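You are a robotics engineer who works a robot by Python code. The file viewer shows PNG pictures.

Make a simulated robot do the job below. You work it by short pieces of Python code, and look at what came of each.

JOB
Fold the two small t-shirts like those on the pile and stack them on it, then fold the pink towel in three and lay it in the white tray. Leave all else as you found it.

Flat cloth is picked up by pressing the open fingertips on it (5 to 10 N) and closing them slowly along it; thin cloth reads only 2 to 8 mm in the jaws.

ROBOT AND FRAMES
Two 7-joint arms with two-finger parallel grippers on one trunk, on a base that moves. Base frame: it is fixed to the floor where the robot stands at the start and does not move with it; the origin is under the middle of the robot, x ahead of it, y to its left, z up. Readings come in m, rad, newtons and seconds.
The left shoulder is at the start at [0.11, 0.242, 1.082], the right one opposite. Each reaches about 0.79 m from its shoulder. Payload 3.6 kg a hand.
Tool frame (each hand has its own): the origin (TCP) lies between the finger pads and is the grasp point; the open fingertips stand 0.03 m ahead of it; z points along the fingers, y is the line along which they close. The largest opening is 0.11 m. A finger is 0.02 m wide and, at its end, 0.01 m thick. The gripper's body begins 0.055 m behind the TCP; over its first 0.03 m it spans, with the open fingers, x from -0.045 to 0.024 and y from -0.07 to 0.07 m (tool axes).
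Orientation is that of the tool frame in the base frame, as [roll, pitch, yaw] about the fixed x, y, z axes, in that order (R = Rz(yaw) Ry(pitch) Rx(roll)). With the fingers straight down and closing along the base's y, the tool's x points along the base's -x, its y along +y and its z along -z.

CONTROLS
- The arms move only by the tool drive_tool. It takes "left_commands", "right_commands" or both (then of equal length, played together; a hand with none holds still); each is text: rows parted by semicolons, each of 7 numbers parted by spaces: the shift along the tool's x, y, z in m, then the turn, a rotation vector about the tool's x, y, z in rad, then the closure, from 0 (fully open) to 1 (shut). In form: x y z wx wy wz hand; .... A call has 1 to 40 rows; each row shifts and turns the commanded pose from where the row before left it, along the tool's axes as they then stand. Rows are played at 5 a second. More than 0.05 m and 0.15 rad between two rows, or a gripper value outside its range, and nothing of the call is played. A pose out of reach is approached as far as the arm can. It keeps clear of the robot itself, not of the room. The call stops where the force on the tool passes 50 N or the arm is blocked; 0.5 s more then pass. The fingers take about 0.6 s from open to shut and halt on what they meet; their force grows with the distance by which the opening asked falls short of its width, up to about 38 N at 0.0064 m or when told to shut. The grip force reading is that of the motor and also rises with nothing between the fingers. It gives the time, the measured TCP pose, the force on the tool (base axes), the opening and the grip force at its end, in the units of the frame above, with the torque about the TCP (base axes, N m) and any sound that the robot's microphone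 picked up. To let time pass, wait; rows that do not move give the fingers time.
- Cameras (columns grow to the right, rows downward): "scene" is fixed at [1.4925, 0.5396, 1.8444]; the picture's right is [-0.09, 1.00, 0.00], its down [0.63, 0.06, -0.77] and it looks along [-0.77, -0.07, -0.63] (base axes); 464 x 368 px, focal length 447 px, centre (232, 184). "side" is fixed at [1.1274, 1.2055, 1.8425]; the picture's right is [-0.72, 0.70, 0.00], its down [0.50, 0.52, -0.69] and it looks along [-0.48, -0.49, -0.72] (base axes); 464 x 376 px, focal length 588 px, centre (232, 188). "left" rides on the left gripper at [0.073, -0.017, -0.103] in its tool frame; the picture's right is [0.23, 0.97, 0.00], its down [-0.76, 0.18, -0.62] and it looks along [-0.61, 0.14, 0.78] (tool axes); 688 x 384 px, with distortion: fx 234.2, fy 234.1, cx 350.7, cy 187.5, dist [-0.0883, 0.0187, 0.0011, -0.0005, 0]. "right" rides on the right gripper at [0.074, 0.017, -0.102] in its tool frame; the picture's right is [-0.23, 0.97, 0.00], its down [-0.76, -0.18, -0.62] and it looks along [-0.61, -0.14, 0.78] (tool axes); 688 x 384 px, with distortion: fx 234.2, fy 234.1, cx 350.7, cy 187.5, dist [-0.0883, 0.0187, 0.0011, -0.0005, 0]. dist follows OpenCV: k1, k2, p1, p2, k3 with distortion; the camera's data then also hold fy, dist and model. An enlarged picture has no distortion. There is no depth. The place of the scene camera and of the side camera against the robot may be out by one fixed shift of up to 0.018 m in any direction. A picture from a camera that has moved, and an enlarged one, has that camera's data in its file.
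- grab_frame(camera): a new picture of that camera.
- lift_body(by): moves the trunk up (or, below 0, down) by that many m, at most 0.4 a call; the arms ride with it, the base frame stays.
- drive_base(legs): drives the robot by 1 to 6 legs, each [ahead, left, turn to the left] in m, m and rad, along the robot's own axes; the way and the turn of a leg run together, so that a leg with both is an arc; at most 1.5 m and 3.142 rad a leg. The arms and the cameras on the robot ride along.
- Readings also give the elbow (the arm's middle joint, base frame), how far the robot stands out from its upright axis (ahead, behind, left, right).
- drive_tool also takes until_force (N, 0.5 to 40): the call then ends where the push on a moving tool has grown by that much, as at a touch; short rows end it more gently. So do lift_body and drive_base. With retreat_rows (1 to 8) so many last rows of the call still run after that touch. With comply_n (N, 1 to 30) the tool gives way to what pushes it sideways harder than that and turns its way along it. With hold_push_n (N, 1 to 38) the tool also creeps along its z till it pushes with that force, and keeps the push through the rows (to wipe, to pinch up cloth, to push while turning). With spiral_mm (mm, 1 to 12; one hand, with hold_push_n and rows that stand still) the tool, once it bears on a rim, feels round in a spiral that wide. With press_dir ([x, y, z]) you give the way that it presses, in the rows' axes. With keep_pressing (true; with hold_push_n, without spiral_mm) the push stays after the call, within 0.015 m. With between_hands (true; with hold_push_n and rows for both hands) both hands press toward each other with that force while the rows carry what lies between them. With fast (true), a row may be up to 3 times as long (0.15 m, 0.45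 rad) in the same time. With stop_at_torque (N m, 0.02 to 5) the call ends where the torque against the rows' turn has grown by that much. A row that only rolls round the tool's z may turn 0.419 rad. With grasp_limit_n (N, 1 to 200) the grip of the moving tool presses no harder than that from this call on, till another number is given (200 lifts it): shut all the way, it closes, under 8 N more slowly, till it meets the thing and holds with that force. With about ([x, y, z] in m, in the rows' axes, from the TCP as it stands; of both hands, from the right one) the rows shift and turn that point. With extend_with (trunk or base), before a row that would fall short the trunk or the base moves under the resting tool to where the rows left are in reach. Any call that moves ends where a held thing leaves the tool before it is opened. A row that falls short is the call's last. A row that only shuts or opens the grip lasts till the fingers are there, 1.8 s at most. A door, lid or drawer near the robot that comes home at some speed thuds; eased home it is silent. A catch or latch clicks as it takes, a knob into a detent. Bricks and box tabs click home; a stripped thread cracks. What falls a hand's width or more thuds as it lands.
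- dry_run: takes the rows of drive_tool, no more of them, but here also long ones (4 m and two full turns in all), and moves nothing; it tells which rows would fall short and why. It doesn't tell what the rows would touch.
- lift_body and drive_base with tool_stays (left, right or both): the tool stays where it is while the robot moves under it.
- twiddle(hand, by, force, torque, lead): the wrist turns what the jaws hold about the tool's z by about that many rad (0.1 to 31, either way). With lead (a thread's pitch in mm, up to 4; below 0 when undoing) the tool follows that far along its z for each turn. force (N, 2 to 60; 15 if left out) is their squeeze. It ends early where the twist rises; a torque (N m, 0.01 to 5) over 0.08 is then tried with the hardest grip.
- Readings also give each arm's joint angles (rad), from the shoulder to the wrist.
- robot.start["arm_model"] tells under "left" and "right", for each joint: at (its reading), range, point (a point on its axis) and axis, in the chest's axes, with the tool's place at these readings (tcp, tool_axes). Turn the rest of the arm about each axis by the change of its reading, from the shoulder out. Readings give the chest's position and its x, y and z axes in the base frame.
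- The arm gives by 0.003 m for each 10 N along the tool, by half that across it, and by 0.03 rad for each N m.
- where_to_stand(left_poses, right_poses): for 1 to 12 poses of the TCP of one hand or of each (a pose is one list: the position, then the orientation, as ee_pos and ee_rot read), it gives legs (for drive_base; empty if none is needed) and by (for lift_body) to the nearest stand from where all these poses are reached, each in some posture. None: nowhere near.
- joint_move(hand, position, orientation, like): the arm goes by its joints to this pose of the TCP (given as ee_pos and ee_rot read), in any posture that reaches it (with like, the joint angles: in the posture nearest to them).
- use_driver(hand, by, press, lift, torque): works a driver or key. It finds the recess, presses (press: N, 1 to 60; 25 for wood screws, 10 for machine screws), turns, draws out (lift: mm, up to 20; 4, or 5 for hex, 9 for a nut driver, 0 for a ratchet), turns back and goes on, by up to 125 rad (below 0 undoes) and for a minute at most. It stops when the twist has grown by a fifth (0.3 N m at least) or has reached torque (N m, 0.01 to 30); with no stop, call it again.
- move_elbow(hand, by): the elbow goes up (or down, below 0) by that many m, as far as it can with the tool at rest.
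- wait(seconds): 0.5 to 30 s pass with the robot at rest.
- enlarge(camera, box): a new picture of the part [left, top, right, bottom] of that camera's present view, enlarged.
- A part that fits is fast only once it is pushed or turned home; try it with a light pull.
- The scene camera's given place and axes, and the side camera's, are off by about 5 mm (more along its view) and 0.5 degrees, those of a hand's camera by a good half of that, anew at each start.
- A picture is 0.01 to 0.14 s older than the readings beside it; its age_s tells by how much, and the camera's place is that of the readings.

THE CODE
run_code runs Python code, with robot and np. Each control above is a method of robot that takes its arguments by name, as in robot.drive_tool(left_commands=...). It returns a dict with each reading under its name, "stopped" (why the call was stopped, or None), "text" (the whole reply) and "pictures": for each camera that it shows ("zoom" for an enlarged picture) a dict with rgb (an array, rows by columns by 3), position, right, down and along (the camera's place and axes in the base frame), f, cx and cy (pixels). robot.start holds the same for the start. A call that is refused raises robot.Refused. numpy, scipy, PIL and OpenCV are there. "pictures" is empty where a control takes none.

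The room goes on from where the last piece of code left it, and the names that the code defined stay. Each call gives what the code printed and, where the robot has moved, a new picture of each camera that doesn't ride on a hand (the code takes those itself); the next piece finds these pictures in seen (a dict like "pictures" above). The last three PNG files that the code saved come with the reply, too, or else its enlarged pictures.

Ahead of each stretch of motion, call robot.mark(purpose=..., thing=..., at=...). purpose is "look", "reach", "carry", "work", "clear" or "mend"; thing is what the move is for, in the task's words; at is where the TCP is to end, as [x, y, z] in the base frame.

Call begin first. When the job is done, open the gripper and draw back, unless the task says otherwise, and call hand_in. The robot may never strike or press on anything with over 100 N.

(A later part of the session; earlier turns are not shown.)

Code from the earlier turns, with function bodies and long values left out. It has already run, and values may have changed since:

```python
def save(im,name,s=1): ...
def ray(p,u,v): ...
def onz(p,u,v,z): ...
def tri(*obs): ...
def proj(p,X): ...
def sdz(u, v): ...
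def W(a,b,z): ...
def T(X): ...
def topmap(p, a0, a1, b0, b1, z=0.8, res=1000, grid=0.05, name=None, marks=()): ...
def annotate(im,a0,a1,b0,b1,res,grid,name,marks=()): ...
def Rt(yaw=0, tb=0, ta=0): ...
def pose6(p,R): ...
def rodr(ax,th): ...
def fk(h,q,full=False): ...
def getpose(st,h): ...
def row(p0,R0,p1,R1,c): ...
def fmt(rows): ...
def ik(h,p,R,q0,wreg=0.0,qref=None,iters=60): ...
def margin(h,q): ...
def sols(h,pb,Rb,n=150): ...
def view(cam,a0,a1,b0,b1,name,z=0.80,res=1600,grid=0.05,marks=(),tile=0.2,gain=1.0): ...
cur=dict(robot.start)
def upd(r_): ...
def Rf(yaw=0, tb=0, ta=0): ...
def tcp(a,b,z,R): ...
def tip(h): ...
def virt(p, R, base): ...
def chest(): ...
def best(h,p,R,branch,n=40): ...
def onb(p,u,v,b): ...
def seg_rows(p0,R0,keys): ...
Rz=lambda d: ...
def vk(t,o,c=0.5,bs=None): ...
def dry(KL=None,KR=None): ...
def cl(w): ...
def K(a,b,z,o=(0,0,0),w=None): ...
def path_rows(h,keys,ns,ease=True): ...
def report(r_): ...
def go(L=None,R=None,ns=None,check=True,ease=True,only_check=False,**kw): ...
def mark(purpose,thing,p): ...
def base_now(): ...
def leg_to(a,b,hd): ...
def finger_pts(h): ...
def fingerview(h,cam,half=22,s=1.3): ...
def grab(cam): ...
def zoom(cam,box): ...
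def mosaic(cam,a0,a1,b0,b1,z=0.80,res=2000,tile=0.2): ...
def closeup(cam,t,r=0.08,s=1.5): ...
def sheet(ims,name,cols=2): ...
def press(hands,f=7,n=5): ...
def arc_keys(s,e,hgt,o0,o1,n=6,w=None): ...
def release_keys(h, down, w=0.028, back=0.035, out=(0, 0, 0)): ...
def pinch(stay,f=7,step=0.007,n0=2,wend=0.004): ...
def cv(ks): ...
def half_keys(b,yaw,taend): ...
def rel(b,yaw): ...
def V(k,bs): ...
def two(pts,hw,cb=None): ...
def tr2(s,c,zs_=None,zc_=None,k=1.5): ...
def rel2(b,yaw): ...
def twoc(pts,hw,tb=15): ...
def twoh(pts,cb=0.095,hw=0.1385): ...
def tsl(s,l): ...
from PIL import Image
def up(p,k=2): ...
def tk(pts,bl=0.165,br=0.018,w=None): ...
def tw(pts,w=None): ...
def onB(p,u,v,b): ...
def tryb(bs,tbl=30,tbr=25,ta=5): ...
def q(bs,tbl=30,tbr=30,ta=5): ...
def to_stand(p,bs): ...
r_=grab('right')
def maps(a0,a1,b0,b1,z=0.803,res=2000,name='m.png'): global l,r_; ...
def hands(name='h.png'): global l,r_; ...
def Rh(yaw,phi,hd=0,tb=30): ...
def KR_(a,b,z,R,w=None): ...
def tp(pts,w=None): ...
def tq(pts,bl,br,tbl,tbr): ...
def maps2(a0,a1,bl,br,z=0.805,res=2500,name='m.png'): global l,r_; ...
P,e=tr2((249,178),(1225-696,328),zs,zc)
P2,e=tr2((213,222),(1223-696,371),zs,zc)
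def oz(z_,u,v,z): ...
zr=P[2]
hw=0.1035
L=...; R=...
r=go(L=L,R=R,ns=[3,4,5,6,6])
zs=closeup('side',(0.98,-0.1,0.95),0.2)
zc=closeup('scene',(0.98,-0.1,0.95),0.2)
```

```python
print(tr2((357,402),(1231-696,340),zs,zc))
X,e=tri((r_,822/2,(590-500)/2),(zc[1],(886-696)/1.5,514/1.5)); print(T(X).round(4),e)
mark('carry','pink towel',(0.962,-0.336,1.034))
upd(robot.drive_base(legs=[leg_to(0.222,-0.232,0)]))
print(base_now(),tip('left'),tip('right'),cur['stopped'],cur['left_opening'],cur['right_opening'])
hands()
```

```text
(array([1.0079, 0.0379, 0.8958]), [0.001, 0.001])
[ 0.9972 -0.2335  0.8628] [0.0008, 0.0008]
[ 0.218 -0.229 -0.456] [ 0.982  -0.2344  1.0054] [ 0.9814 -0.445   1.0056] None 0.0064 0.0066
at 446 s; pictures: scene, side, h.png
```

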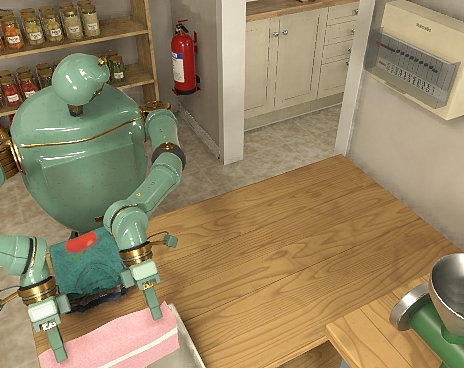

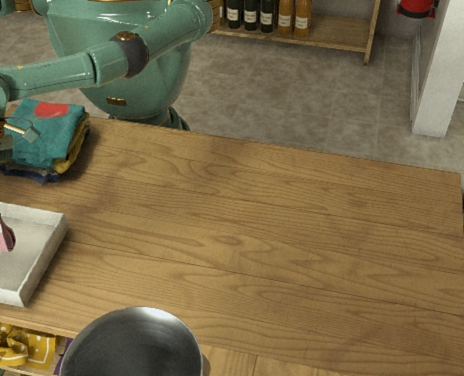

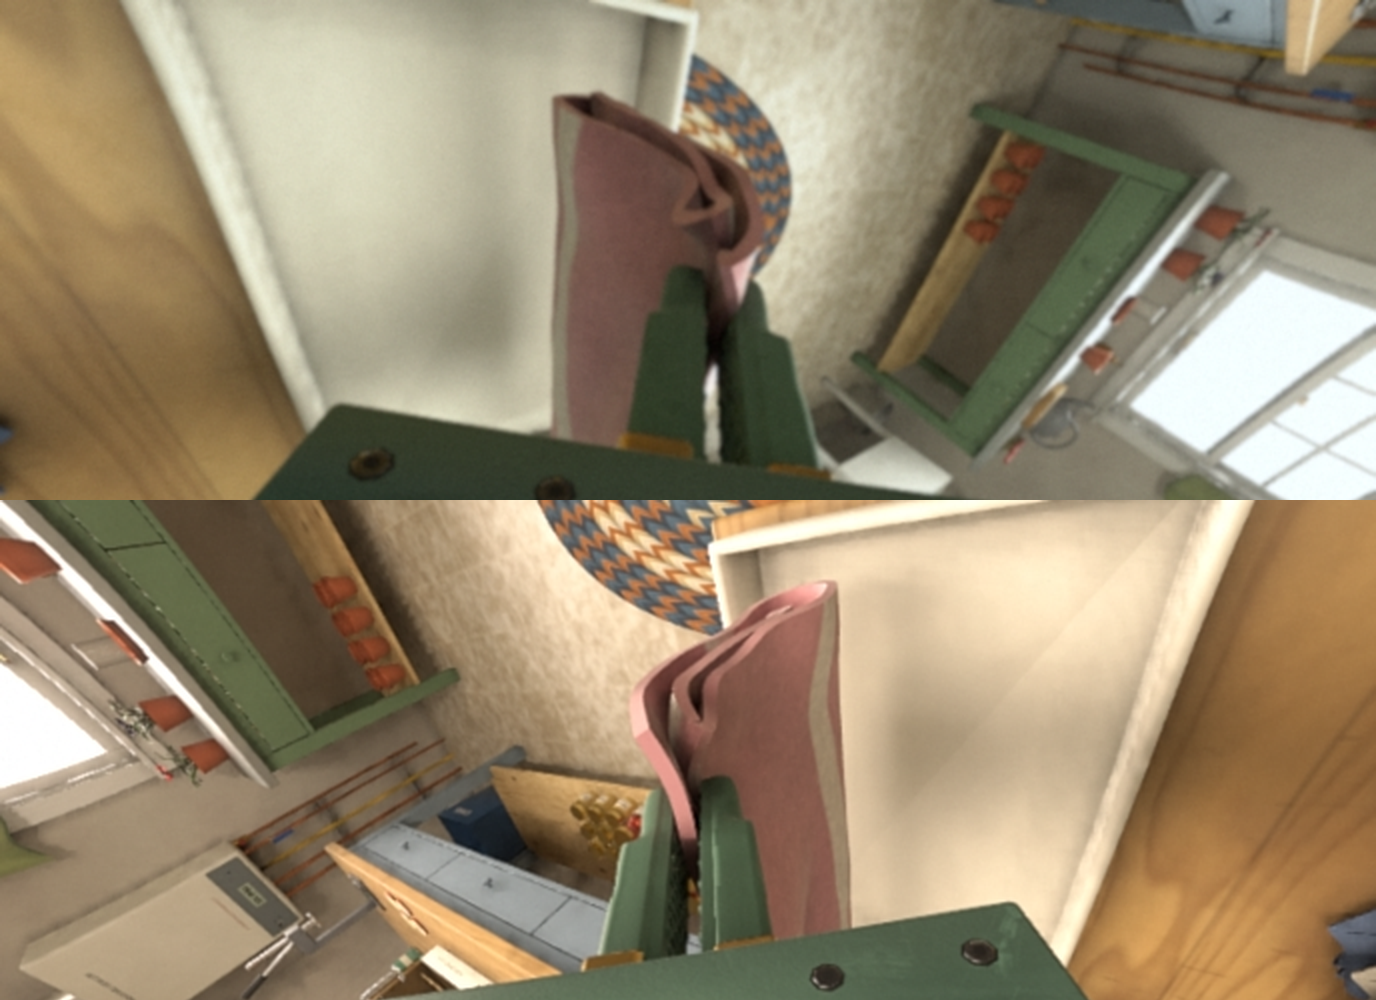

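```python
hw=0.104; cb=-0.336
L,R=tw([(1.012,cb,0.968,41,hw),(1.014,cb,0.935,42,hw),(0.988,cb,0.905,39,hw),(0.953,cb,0.868,35,hw),(0.925,cb,0.84,31,hw),(0.914,cb,0.826,29,hw)])
mark('carry','pink towel',(0.90,cb,0.852))
r=go(L=L,R=R,ns=[4,3,3,3,3,3])
hands()
zs=closeup('side',(0.95,-0.26,0.84),0.16); zc=closeup('scene',(0.88,-0.33,0.86),0.2)
sheet([zs[0],zc[0]],'s.png')
```

```text
t=451.1 stopped: None
  left tip [ 0.9137 -0.2316  0.8266] open 0.0062 grip 20.9 F [ 0.4 -0.5  0.4] q [ 1.74  0.06 -1.68  1.11  1.49 -1.43  0.01]
  right tip [ 0.9145 -0.4402  0.8264] open 0.0064 grip 12.1 F [-0.9  0.8  1.7] q [ 1.66  0.62 -1.54  1.45 -2.49  1.38  2.11]
  > left joints allow a turn about the tool's z of: [2.967, -2.967]
  > right joints allow a turn about the tool's z of: [1.222, -5.411]
at 451 s; pictures: scene, side, h.png, s.png
```

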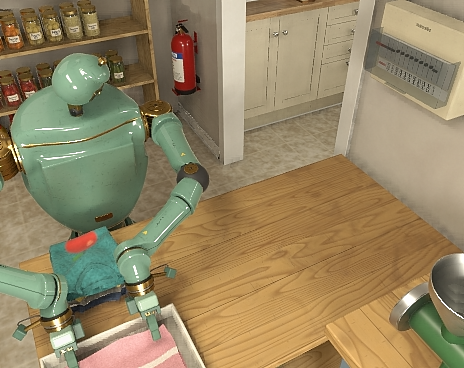

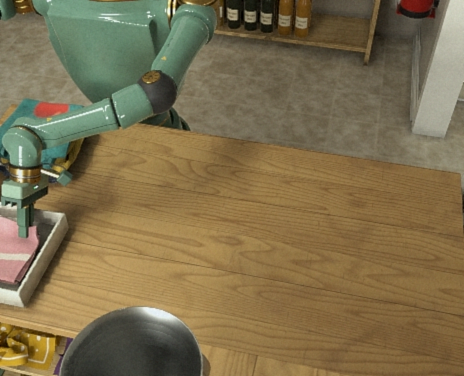

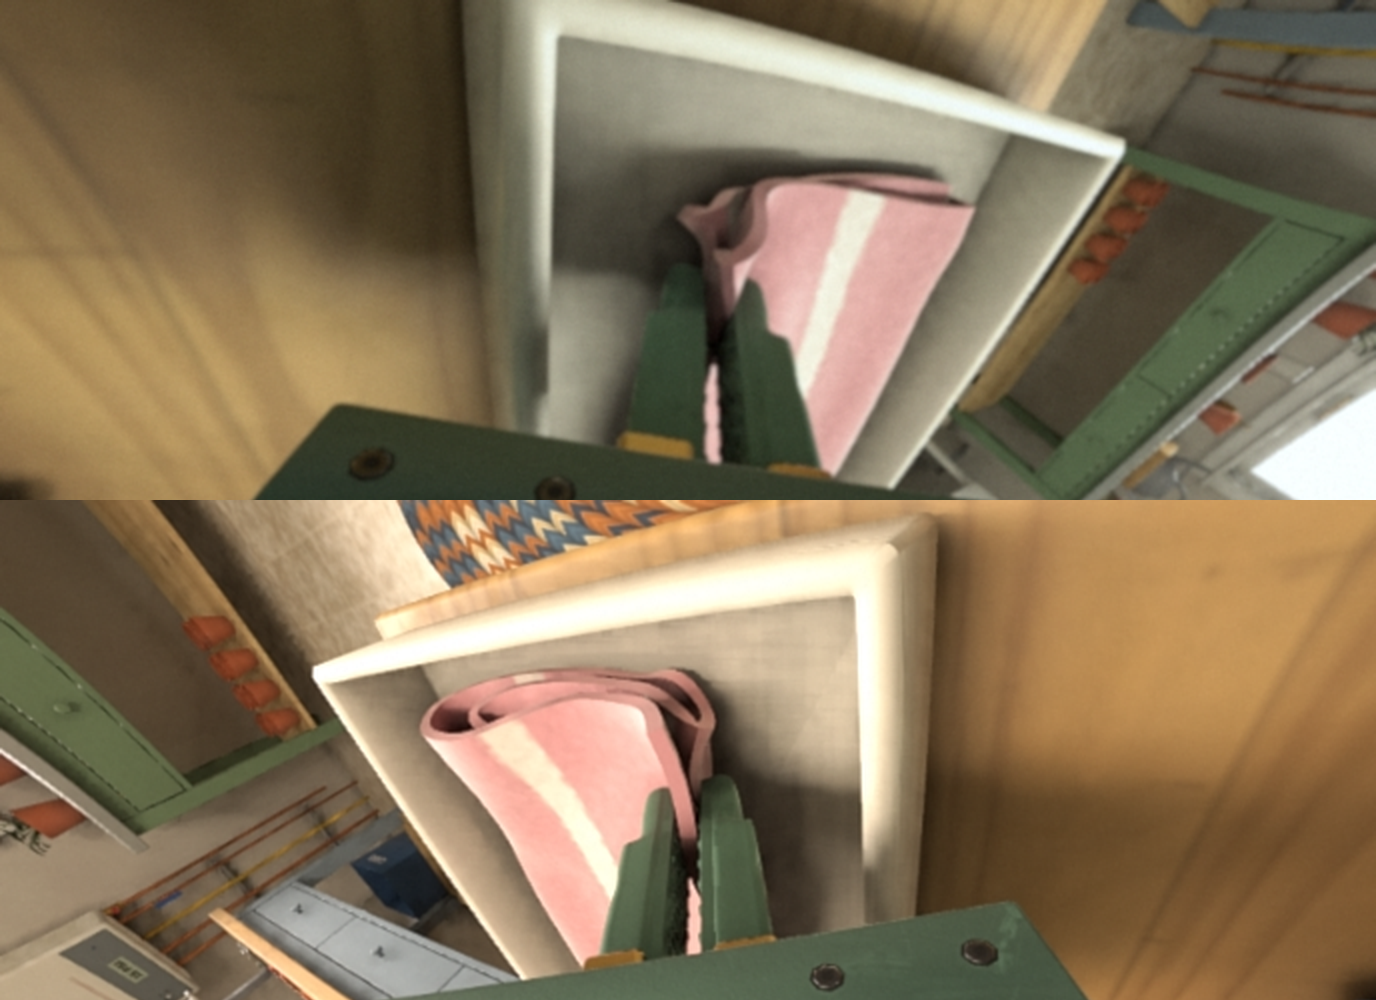

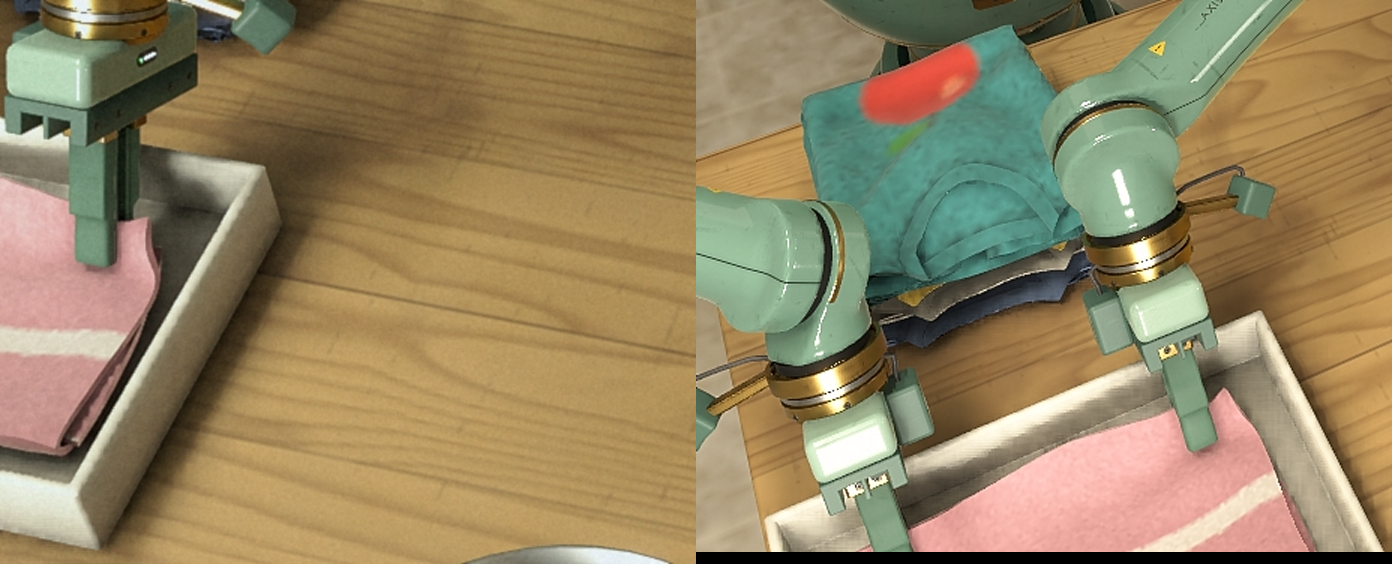

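```python
hw=0.1035
pts=[(0.914,0.830,26,0.022),(0.900,0.835,15,0.022),(0.891,0.858,10,0.022),(0.87,0.93,10,0.04),(0.83,1.0,12,0.07)]
L=[K(a,cb+hw,z,o=(90,0,ta),w=w) for a,z,ta,w in pts]; R=[K(a,cb-hw,z,o=(-90,0,ta),w=w) for a,z,ta,w in pts]
mark('clear','pink towel',(0.824,cb,1.03))
r=go(L=L,R=R,ns=[3,3,3,3,4])
hands()
zs=closeup('side',(0.95,-0.26,0.84),0.16); zc=closeup('scene',(0.88,-0.33,0.86),0.2)
sheet([zs[0],zc[0]],'s.png')
maps2(0.8,1.12,(-0.38,-0.12),(-0.55,-0.29),z=0.82)
```

```text
t=454.9 stopped: None
  left tip [ 0.8305 -0.2324  0.9997] open 0.0700 grip 0.0 F [ 0.6 -0.  -0.3] q [ 2.06  0.08 -1.52  1.15  2.25 -2.01  0.18]
  right tip [ 0.8302 -0.4401  1.0002] open 0.0695 grip 0.1 F [-0.8 -0.1  0.2] q [ 2.09  0.65 -1.56  1.51 -2.17  1.98  1.78]
  > left joints allow a turn about the tool's z of: [3.665, -3.316]
  > right joints allow a turn about the tool's z of: [1.571, -4.887]
at 455 s; pictures: scene, side, h.png, s.png, m.png
```

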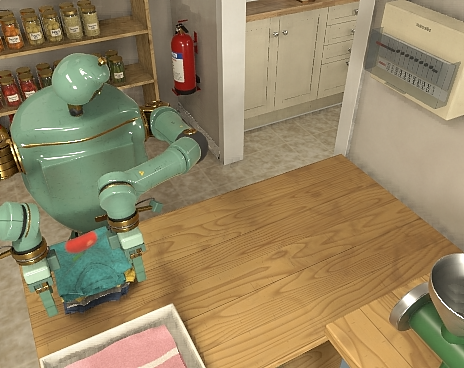

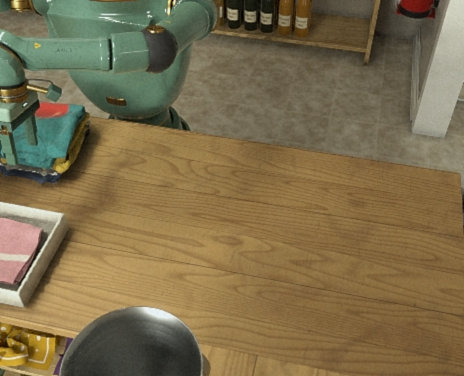

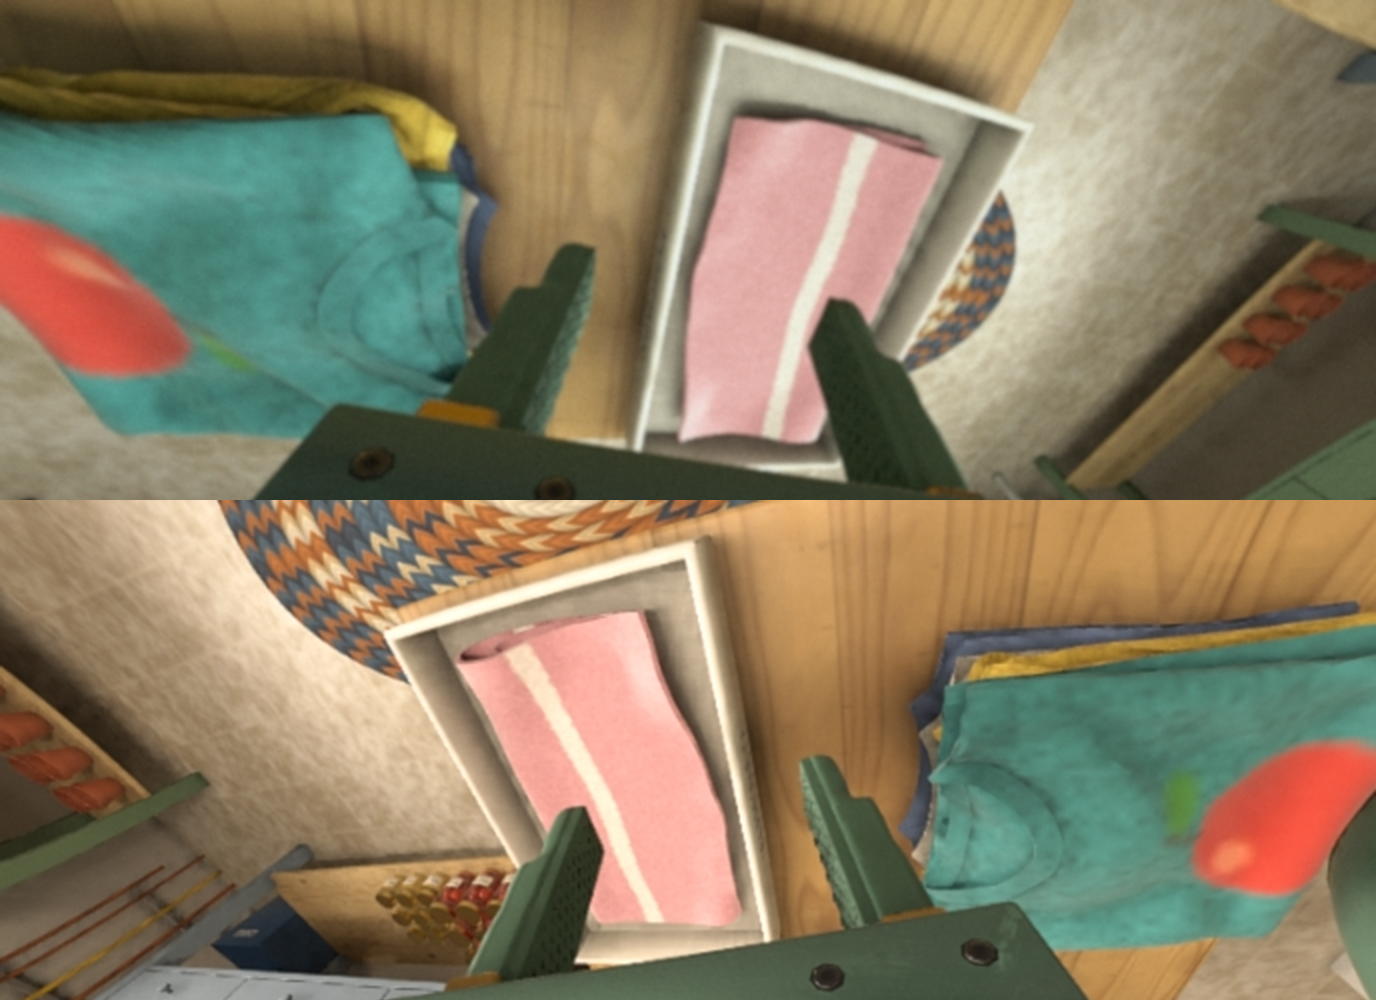

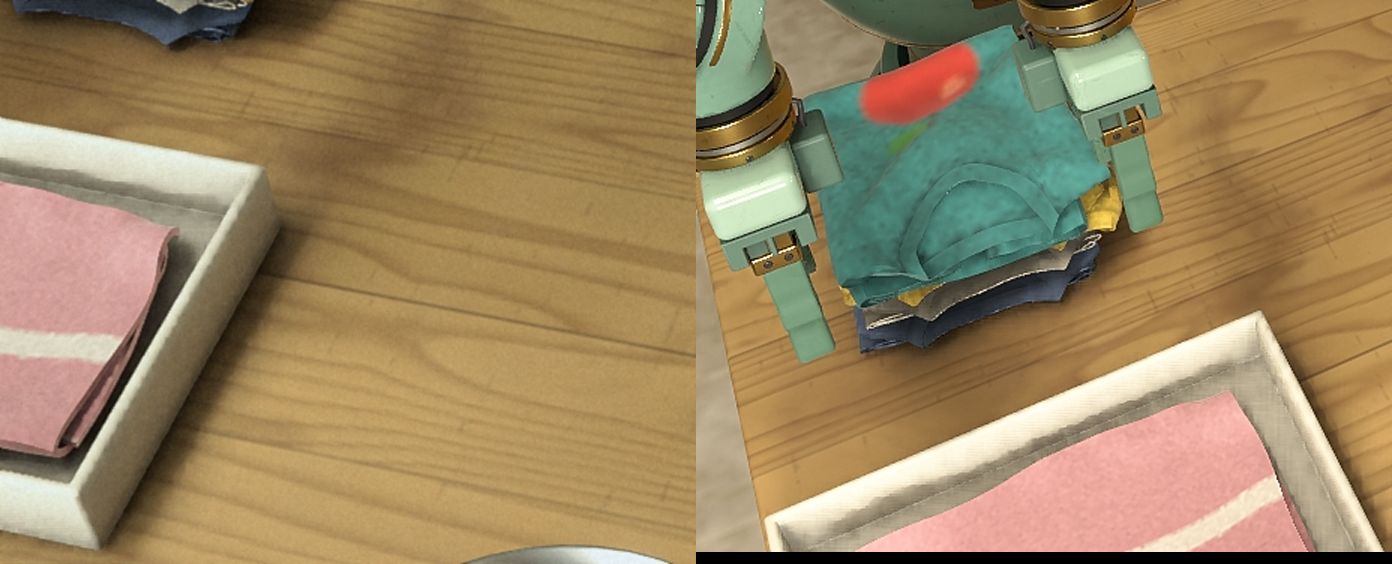

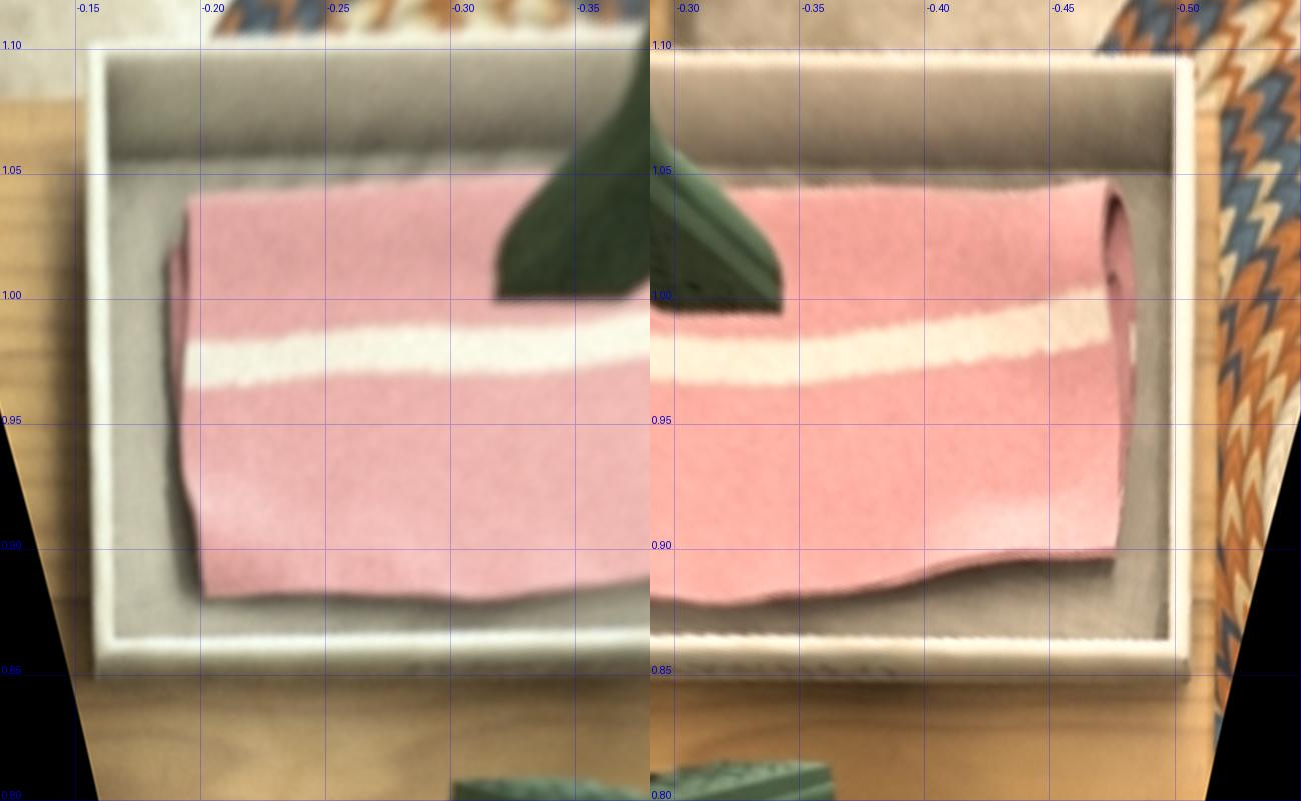

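```python
maps2(0.48,0.78,(-0.35,-0.17),(-0.48,-0.30),z=0.85,res=3000)
zs=closeup('side',(0.64,-0.25,0.85),0.11); 
save(zs[0],'s.png') if not isinstance(zs[0],Image.Image) else zs[0].save('s.png')
```

```text
at 455 s; pictures: m.png, s.png
```

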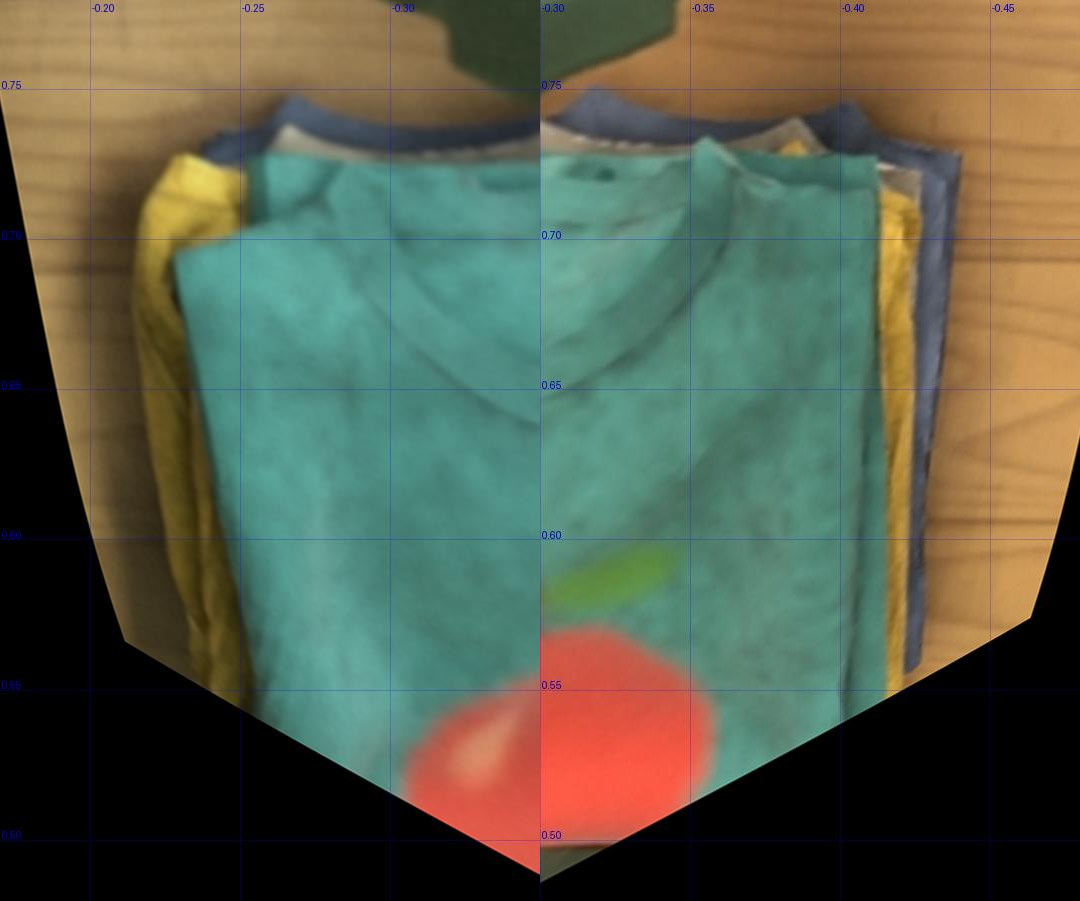

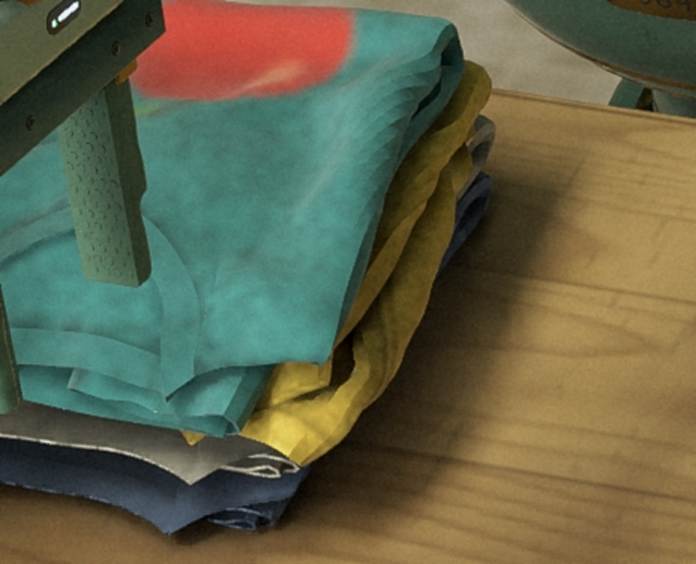

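```python
L=[K(0.74,-0.18,0.935,o=(90,-6,4),w=0.055),K(0.678,-0.178,0.86,o=(90,-11,0),w=0.05),K(0.672,-0.192,0.819,o=(90,-12,0),w=0.05)]
R=[K(0.76,-0.48,1.02,o=(-90,0,10),w=0.09),K(0.70,-0.515,1.03,o=(-90,0,8),w=0.105),K(0.66,-0.53,1.03,o=(-90,0,6),w=0.11)]
mark('reach','yellow t-shirt',(0.672,-0.186,0.848))
r=go(L=L,R=R,ns=[4,4,3])
if r is not None:
    mark('work','yellow t-shirt',(0.672,-0.224,0.848))
    r=go(L=[K(0.672,-0.230,0.819,o=(90,-12,0),w=0.05)],ns=[6],until_force=3)
hands()
zs=closeup('side',(0.64,-0.25,0.85),0.13); zc=closeup('scene',(0.66,-0.3,0.86),0.15)
sheet([zs[0],zc[0]],'s.png')
```

```text
t=457.7 stopped: None
  left tip [ 0.6727 -0.1921  0.8179] open 0.0491 grip 0.1 F [ 1.1 -0.1  0. ] q [ 1.66  0.5  -1.56  1.96  1.92 -1.62  0.38]
  right tip [ 0.6609 -0.5304  1.0301] open 0.1094 grip 0.1 F [-0.9  0.2 -0.1] q [ 2.33  1.14 -1.59  2.07 -2.06  2.24  1.72]
  > left joints allow a turn about the tool's z of: [3.491, -3.316]
  > right joints allow a turn about the tool's z of: [1.571, -4.712]
t=459.7 stopped: None
  left tip [ 0.6727 -0.2293  0.8192] open 0.0490 grip 0.1 F [1.2 0.8 0.1] q [ 1.67  0.39 -1.57  1.89  1.92 -1.62  0.42]
  right tip [ 0.6611 -0.5304  1.0301] open 0.1094 grip 0.0 F [-0.9  0.1 -0.2] q [ 2.33  1.13 -1.59  2.07 -2.06  2.24  1.72]
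  > left joints allow a turn about the tool's z of: [3.84, -3.491]
at 460 s; pictures: scene, side, h.png, s.png
```

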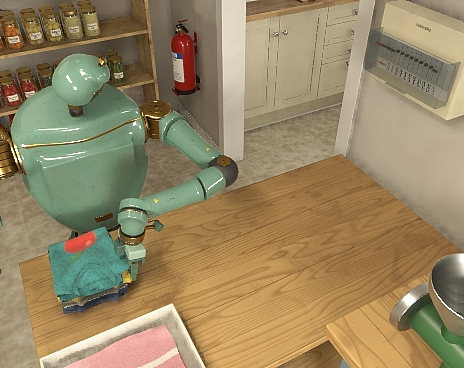

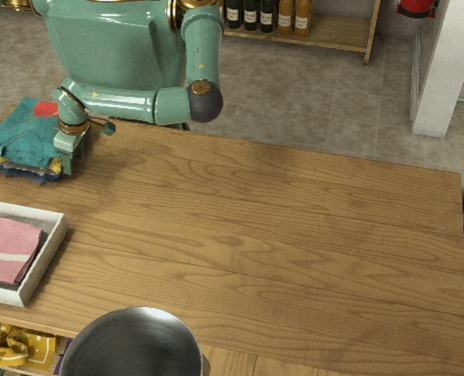

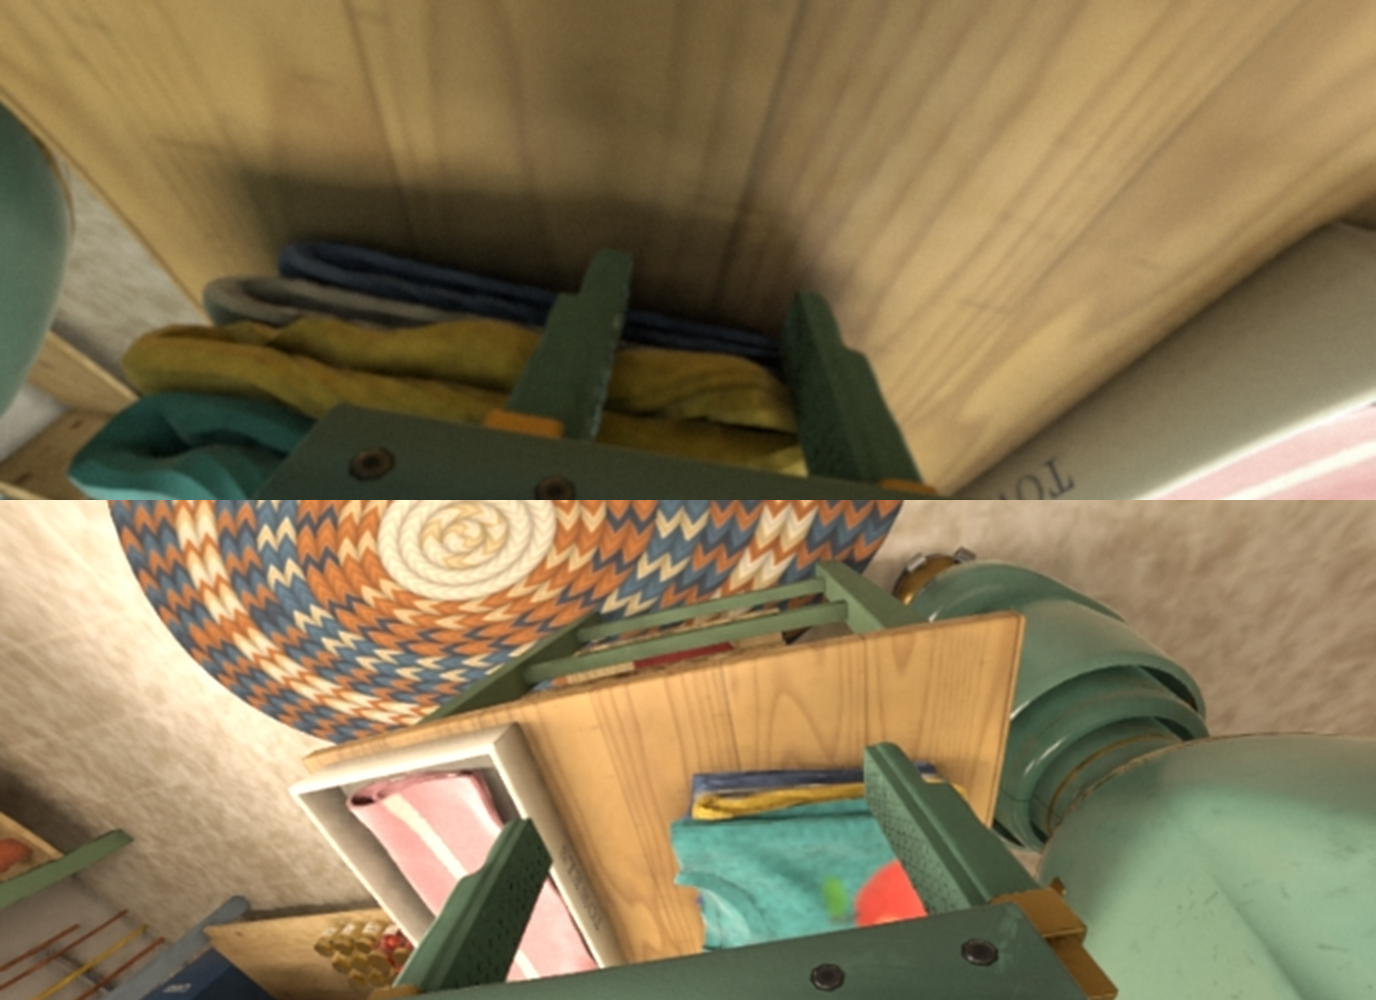

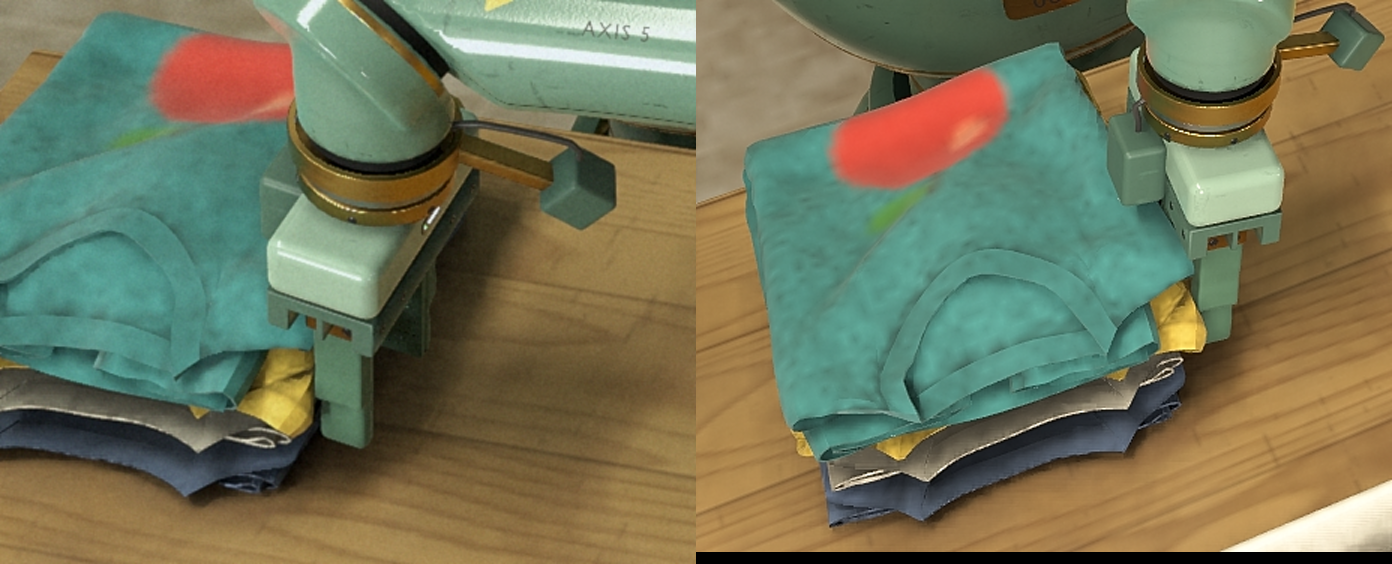

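```python
L=[K(0.672,-0.19,0.825,o=(90,-12,0),w=0.05),K(0.668,-0.145,0.90,o=(90,-8,2),w=0.075),K(0.66,-0.11,1.02,o=(90,0,6),w=0.11)]
mark('clear','yellow t-shirt',(0.657,-0.11,1.05))
r=go(L=L,ns=[3,3,4])
hands()
zs=closeup('side',(0.64,-0.28,0.85),0.15); zc=closeup('scene',(0.66,-0.32,0.86),0.16)
sheet([zs[0],zc[0]],'s.png')
view('scene',0.45,0.8,-0.5,-0.15,'map.png',z=0.875,res=2400)
```

```text
t=462.3 stopped: None
  left tip [ 0.6599 -0.1102  1.02  ] open 0.1100 grip 0.0 F [0.7 0.6 0.2] q [ 2.28  0.63 -1.57  2.03  2.58 -1.99  0.5 ]
  right tip [ 0.6611 -0.5304  1.03  ] open 0.1094 grip 0.0 F [-0.6  0.2  0.1] q [ 2.32  1.13 -1.59  2.07 -2.06  2.24  1.72]
  > left joints allow a turn about the tool's z of: [4.014, -3.142]
at 462 s; pictures: scene, side, h.png, s.png, map.png
```

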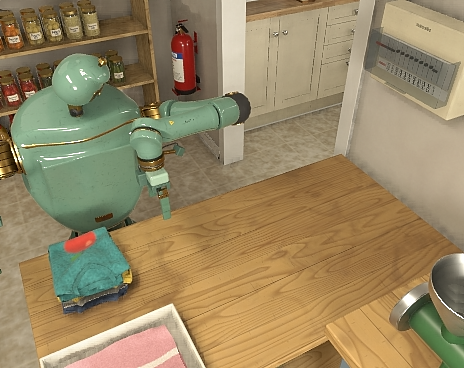

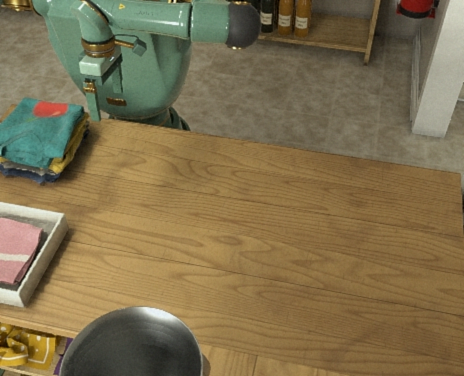

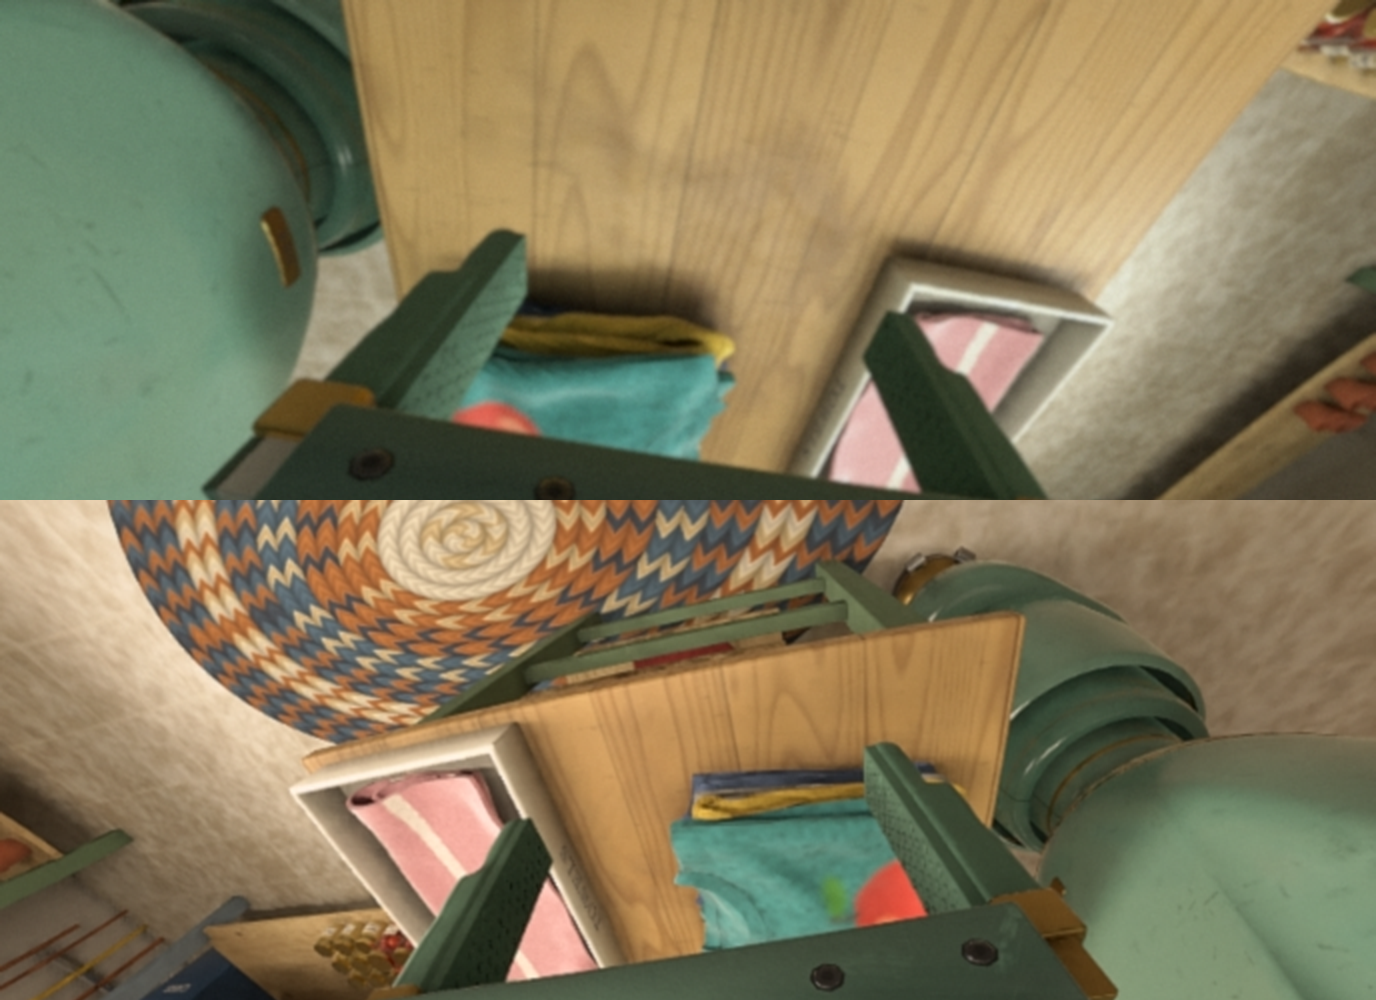

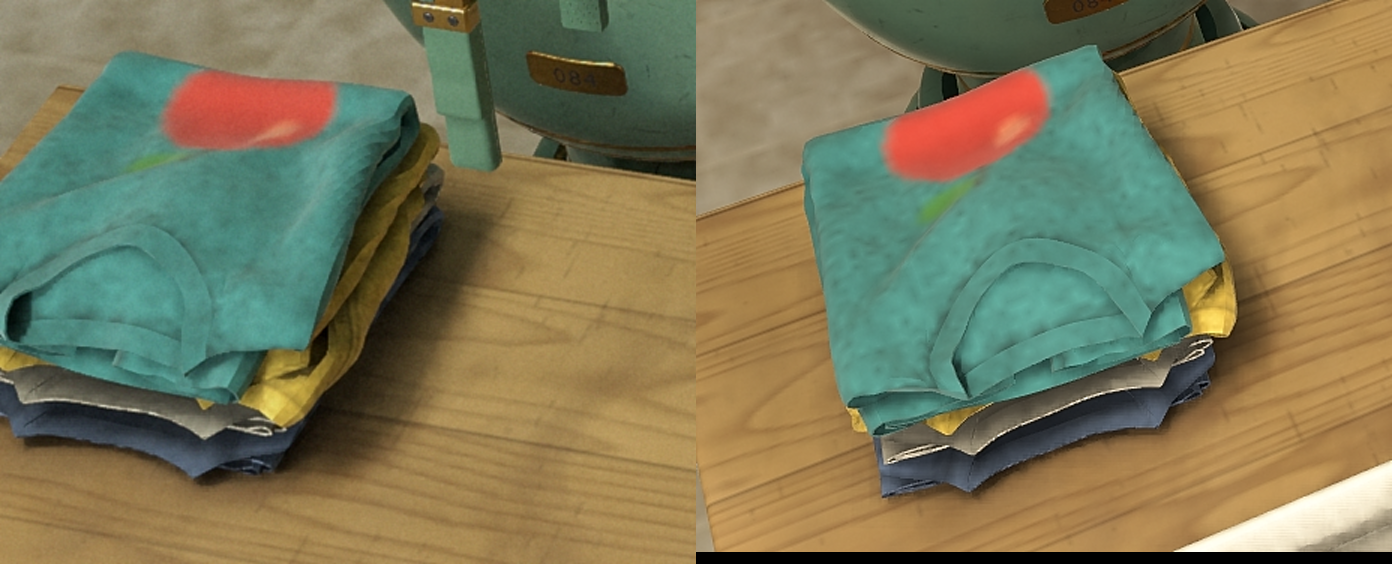

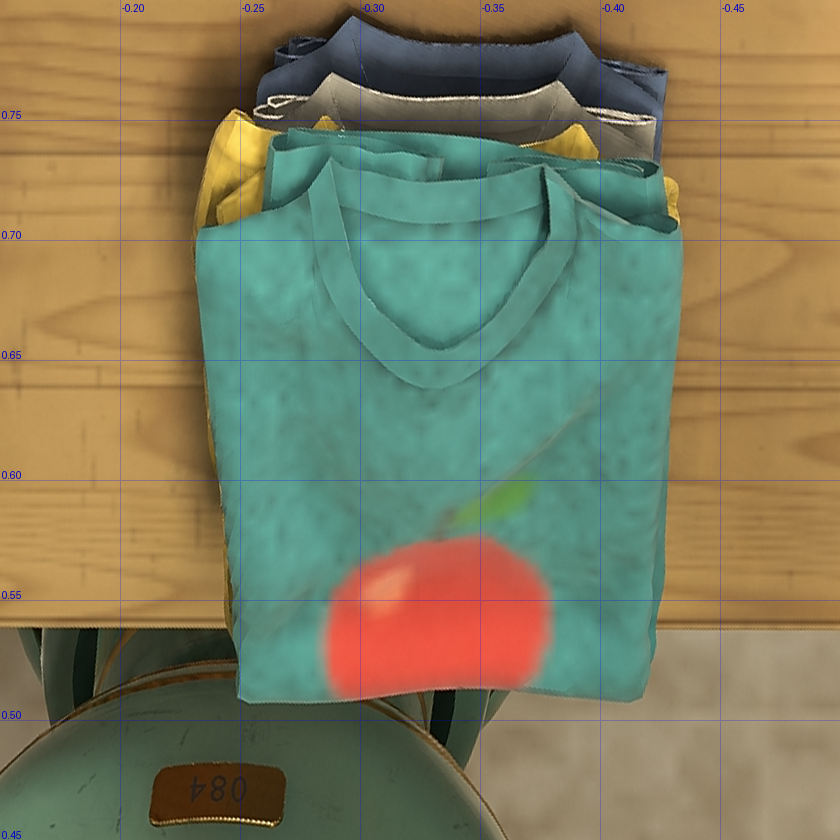

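```python
s=grab('scene'); d=grab('side')
s0=robot.start['pictures']['scene']; d0=robot.start['pictures']['side']
im=Image.new('RGB',(1856,1504))
im.paste(up(s0),(0,0)); im.paste(up(d0),(928,0)); im.paste(up(s),(0,752)); im.paste(up(d),(928,752)); im.save('cmp.png')
print(tip('left'),tip('right'),cur['left_opening'],cur['right_opening'])
```

```text
[ 0.6599 -0.1102  1.02  ] [ 0.6611 -0.5304  1.03  ] 0.11 0.1094
at 462 s; pictures: cmp.png
```

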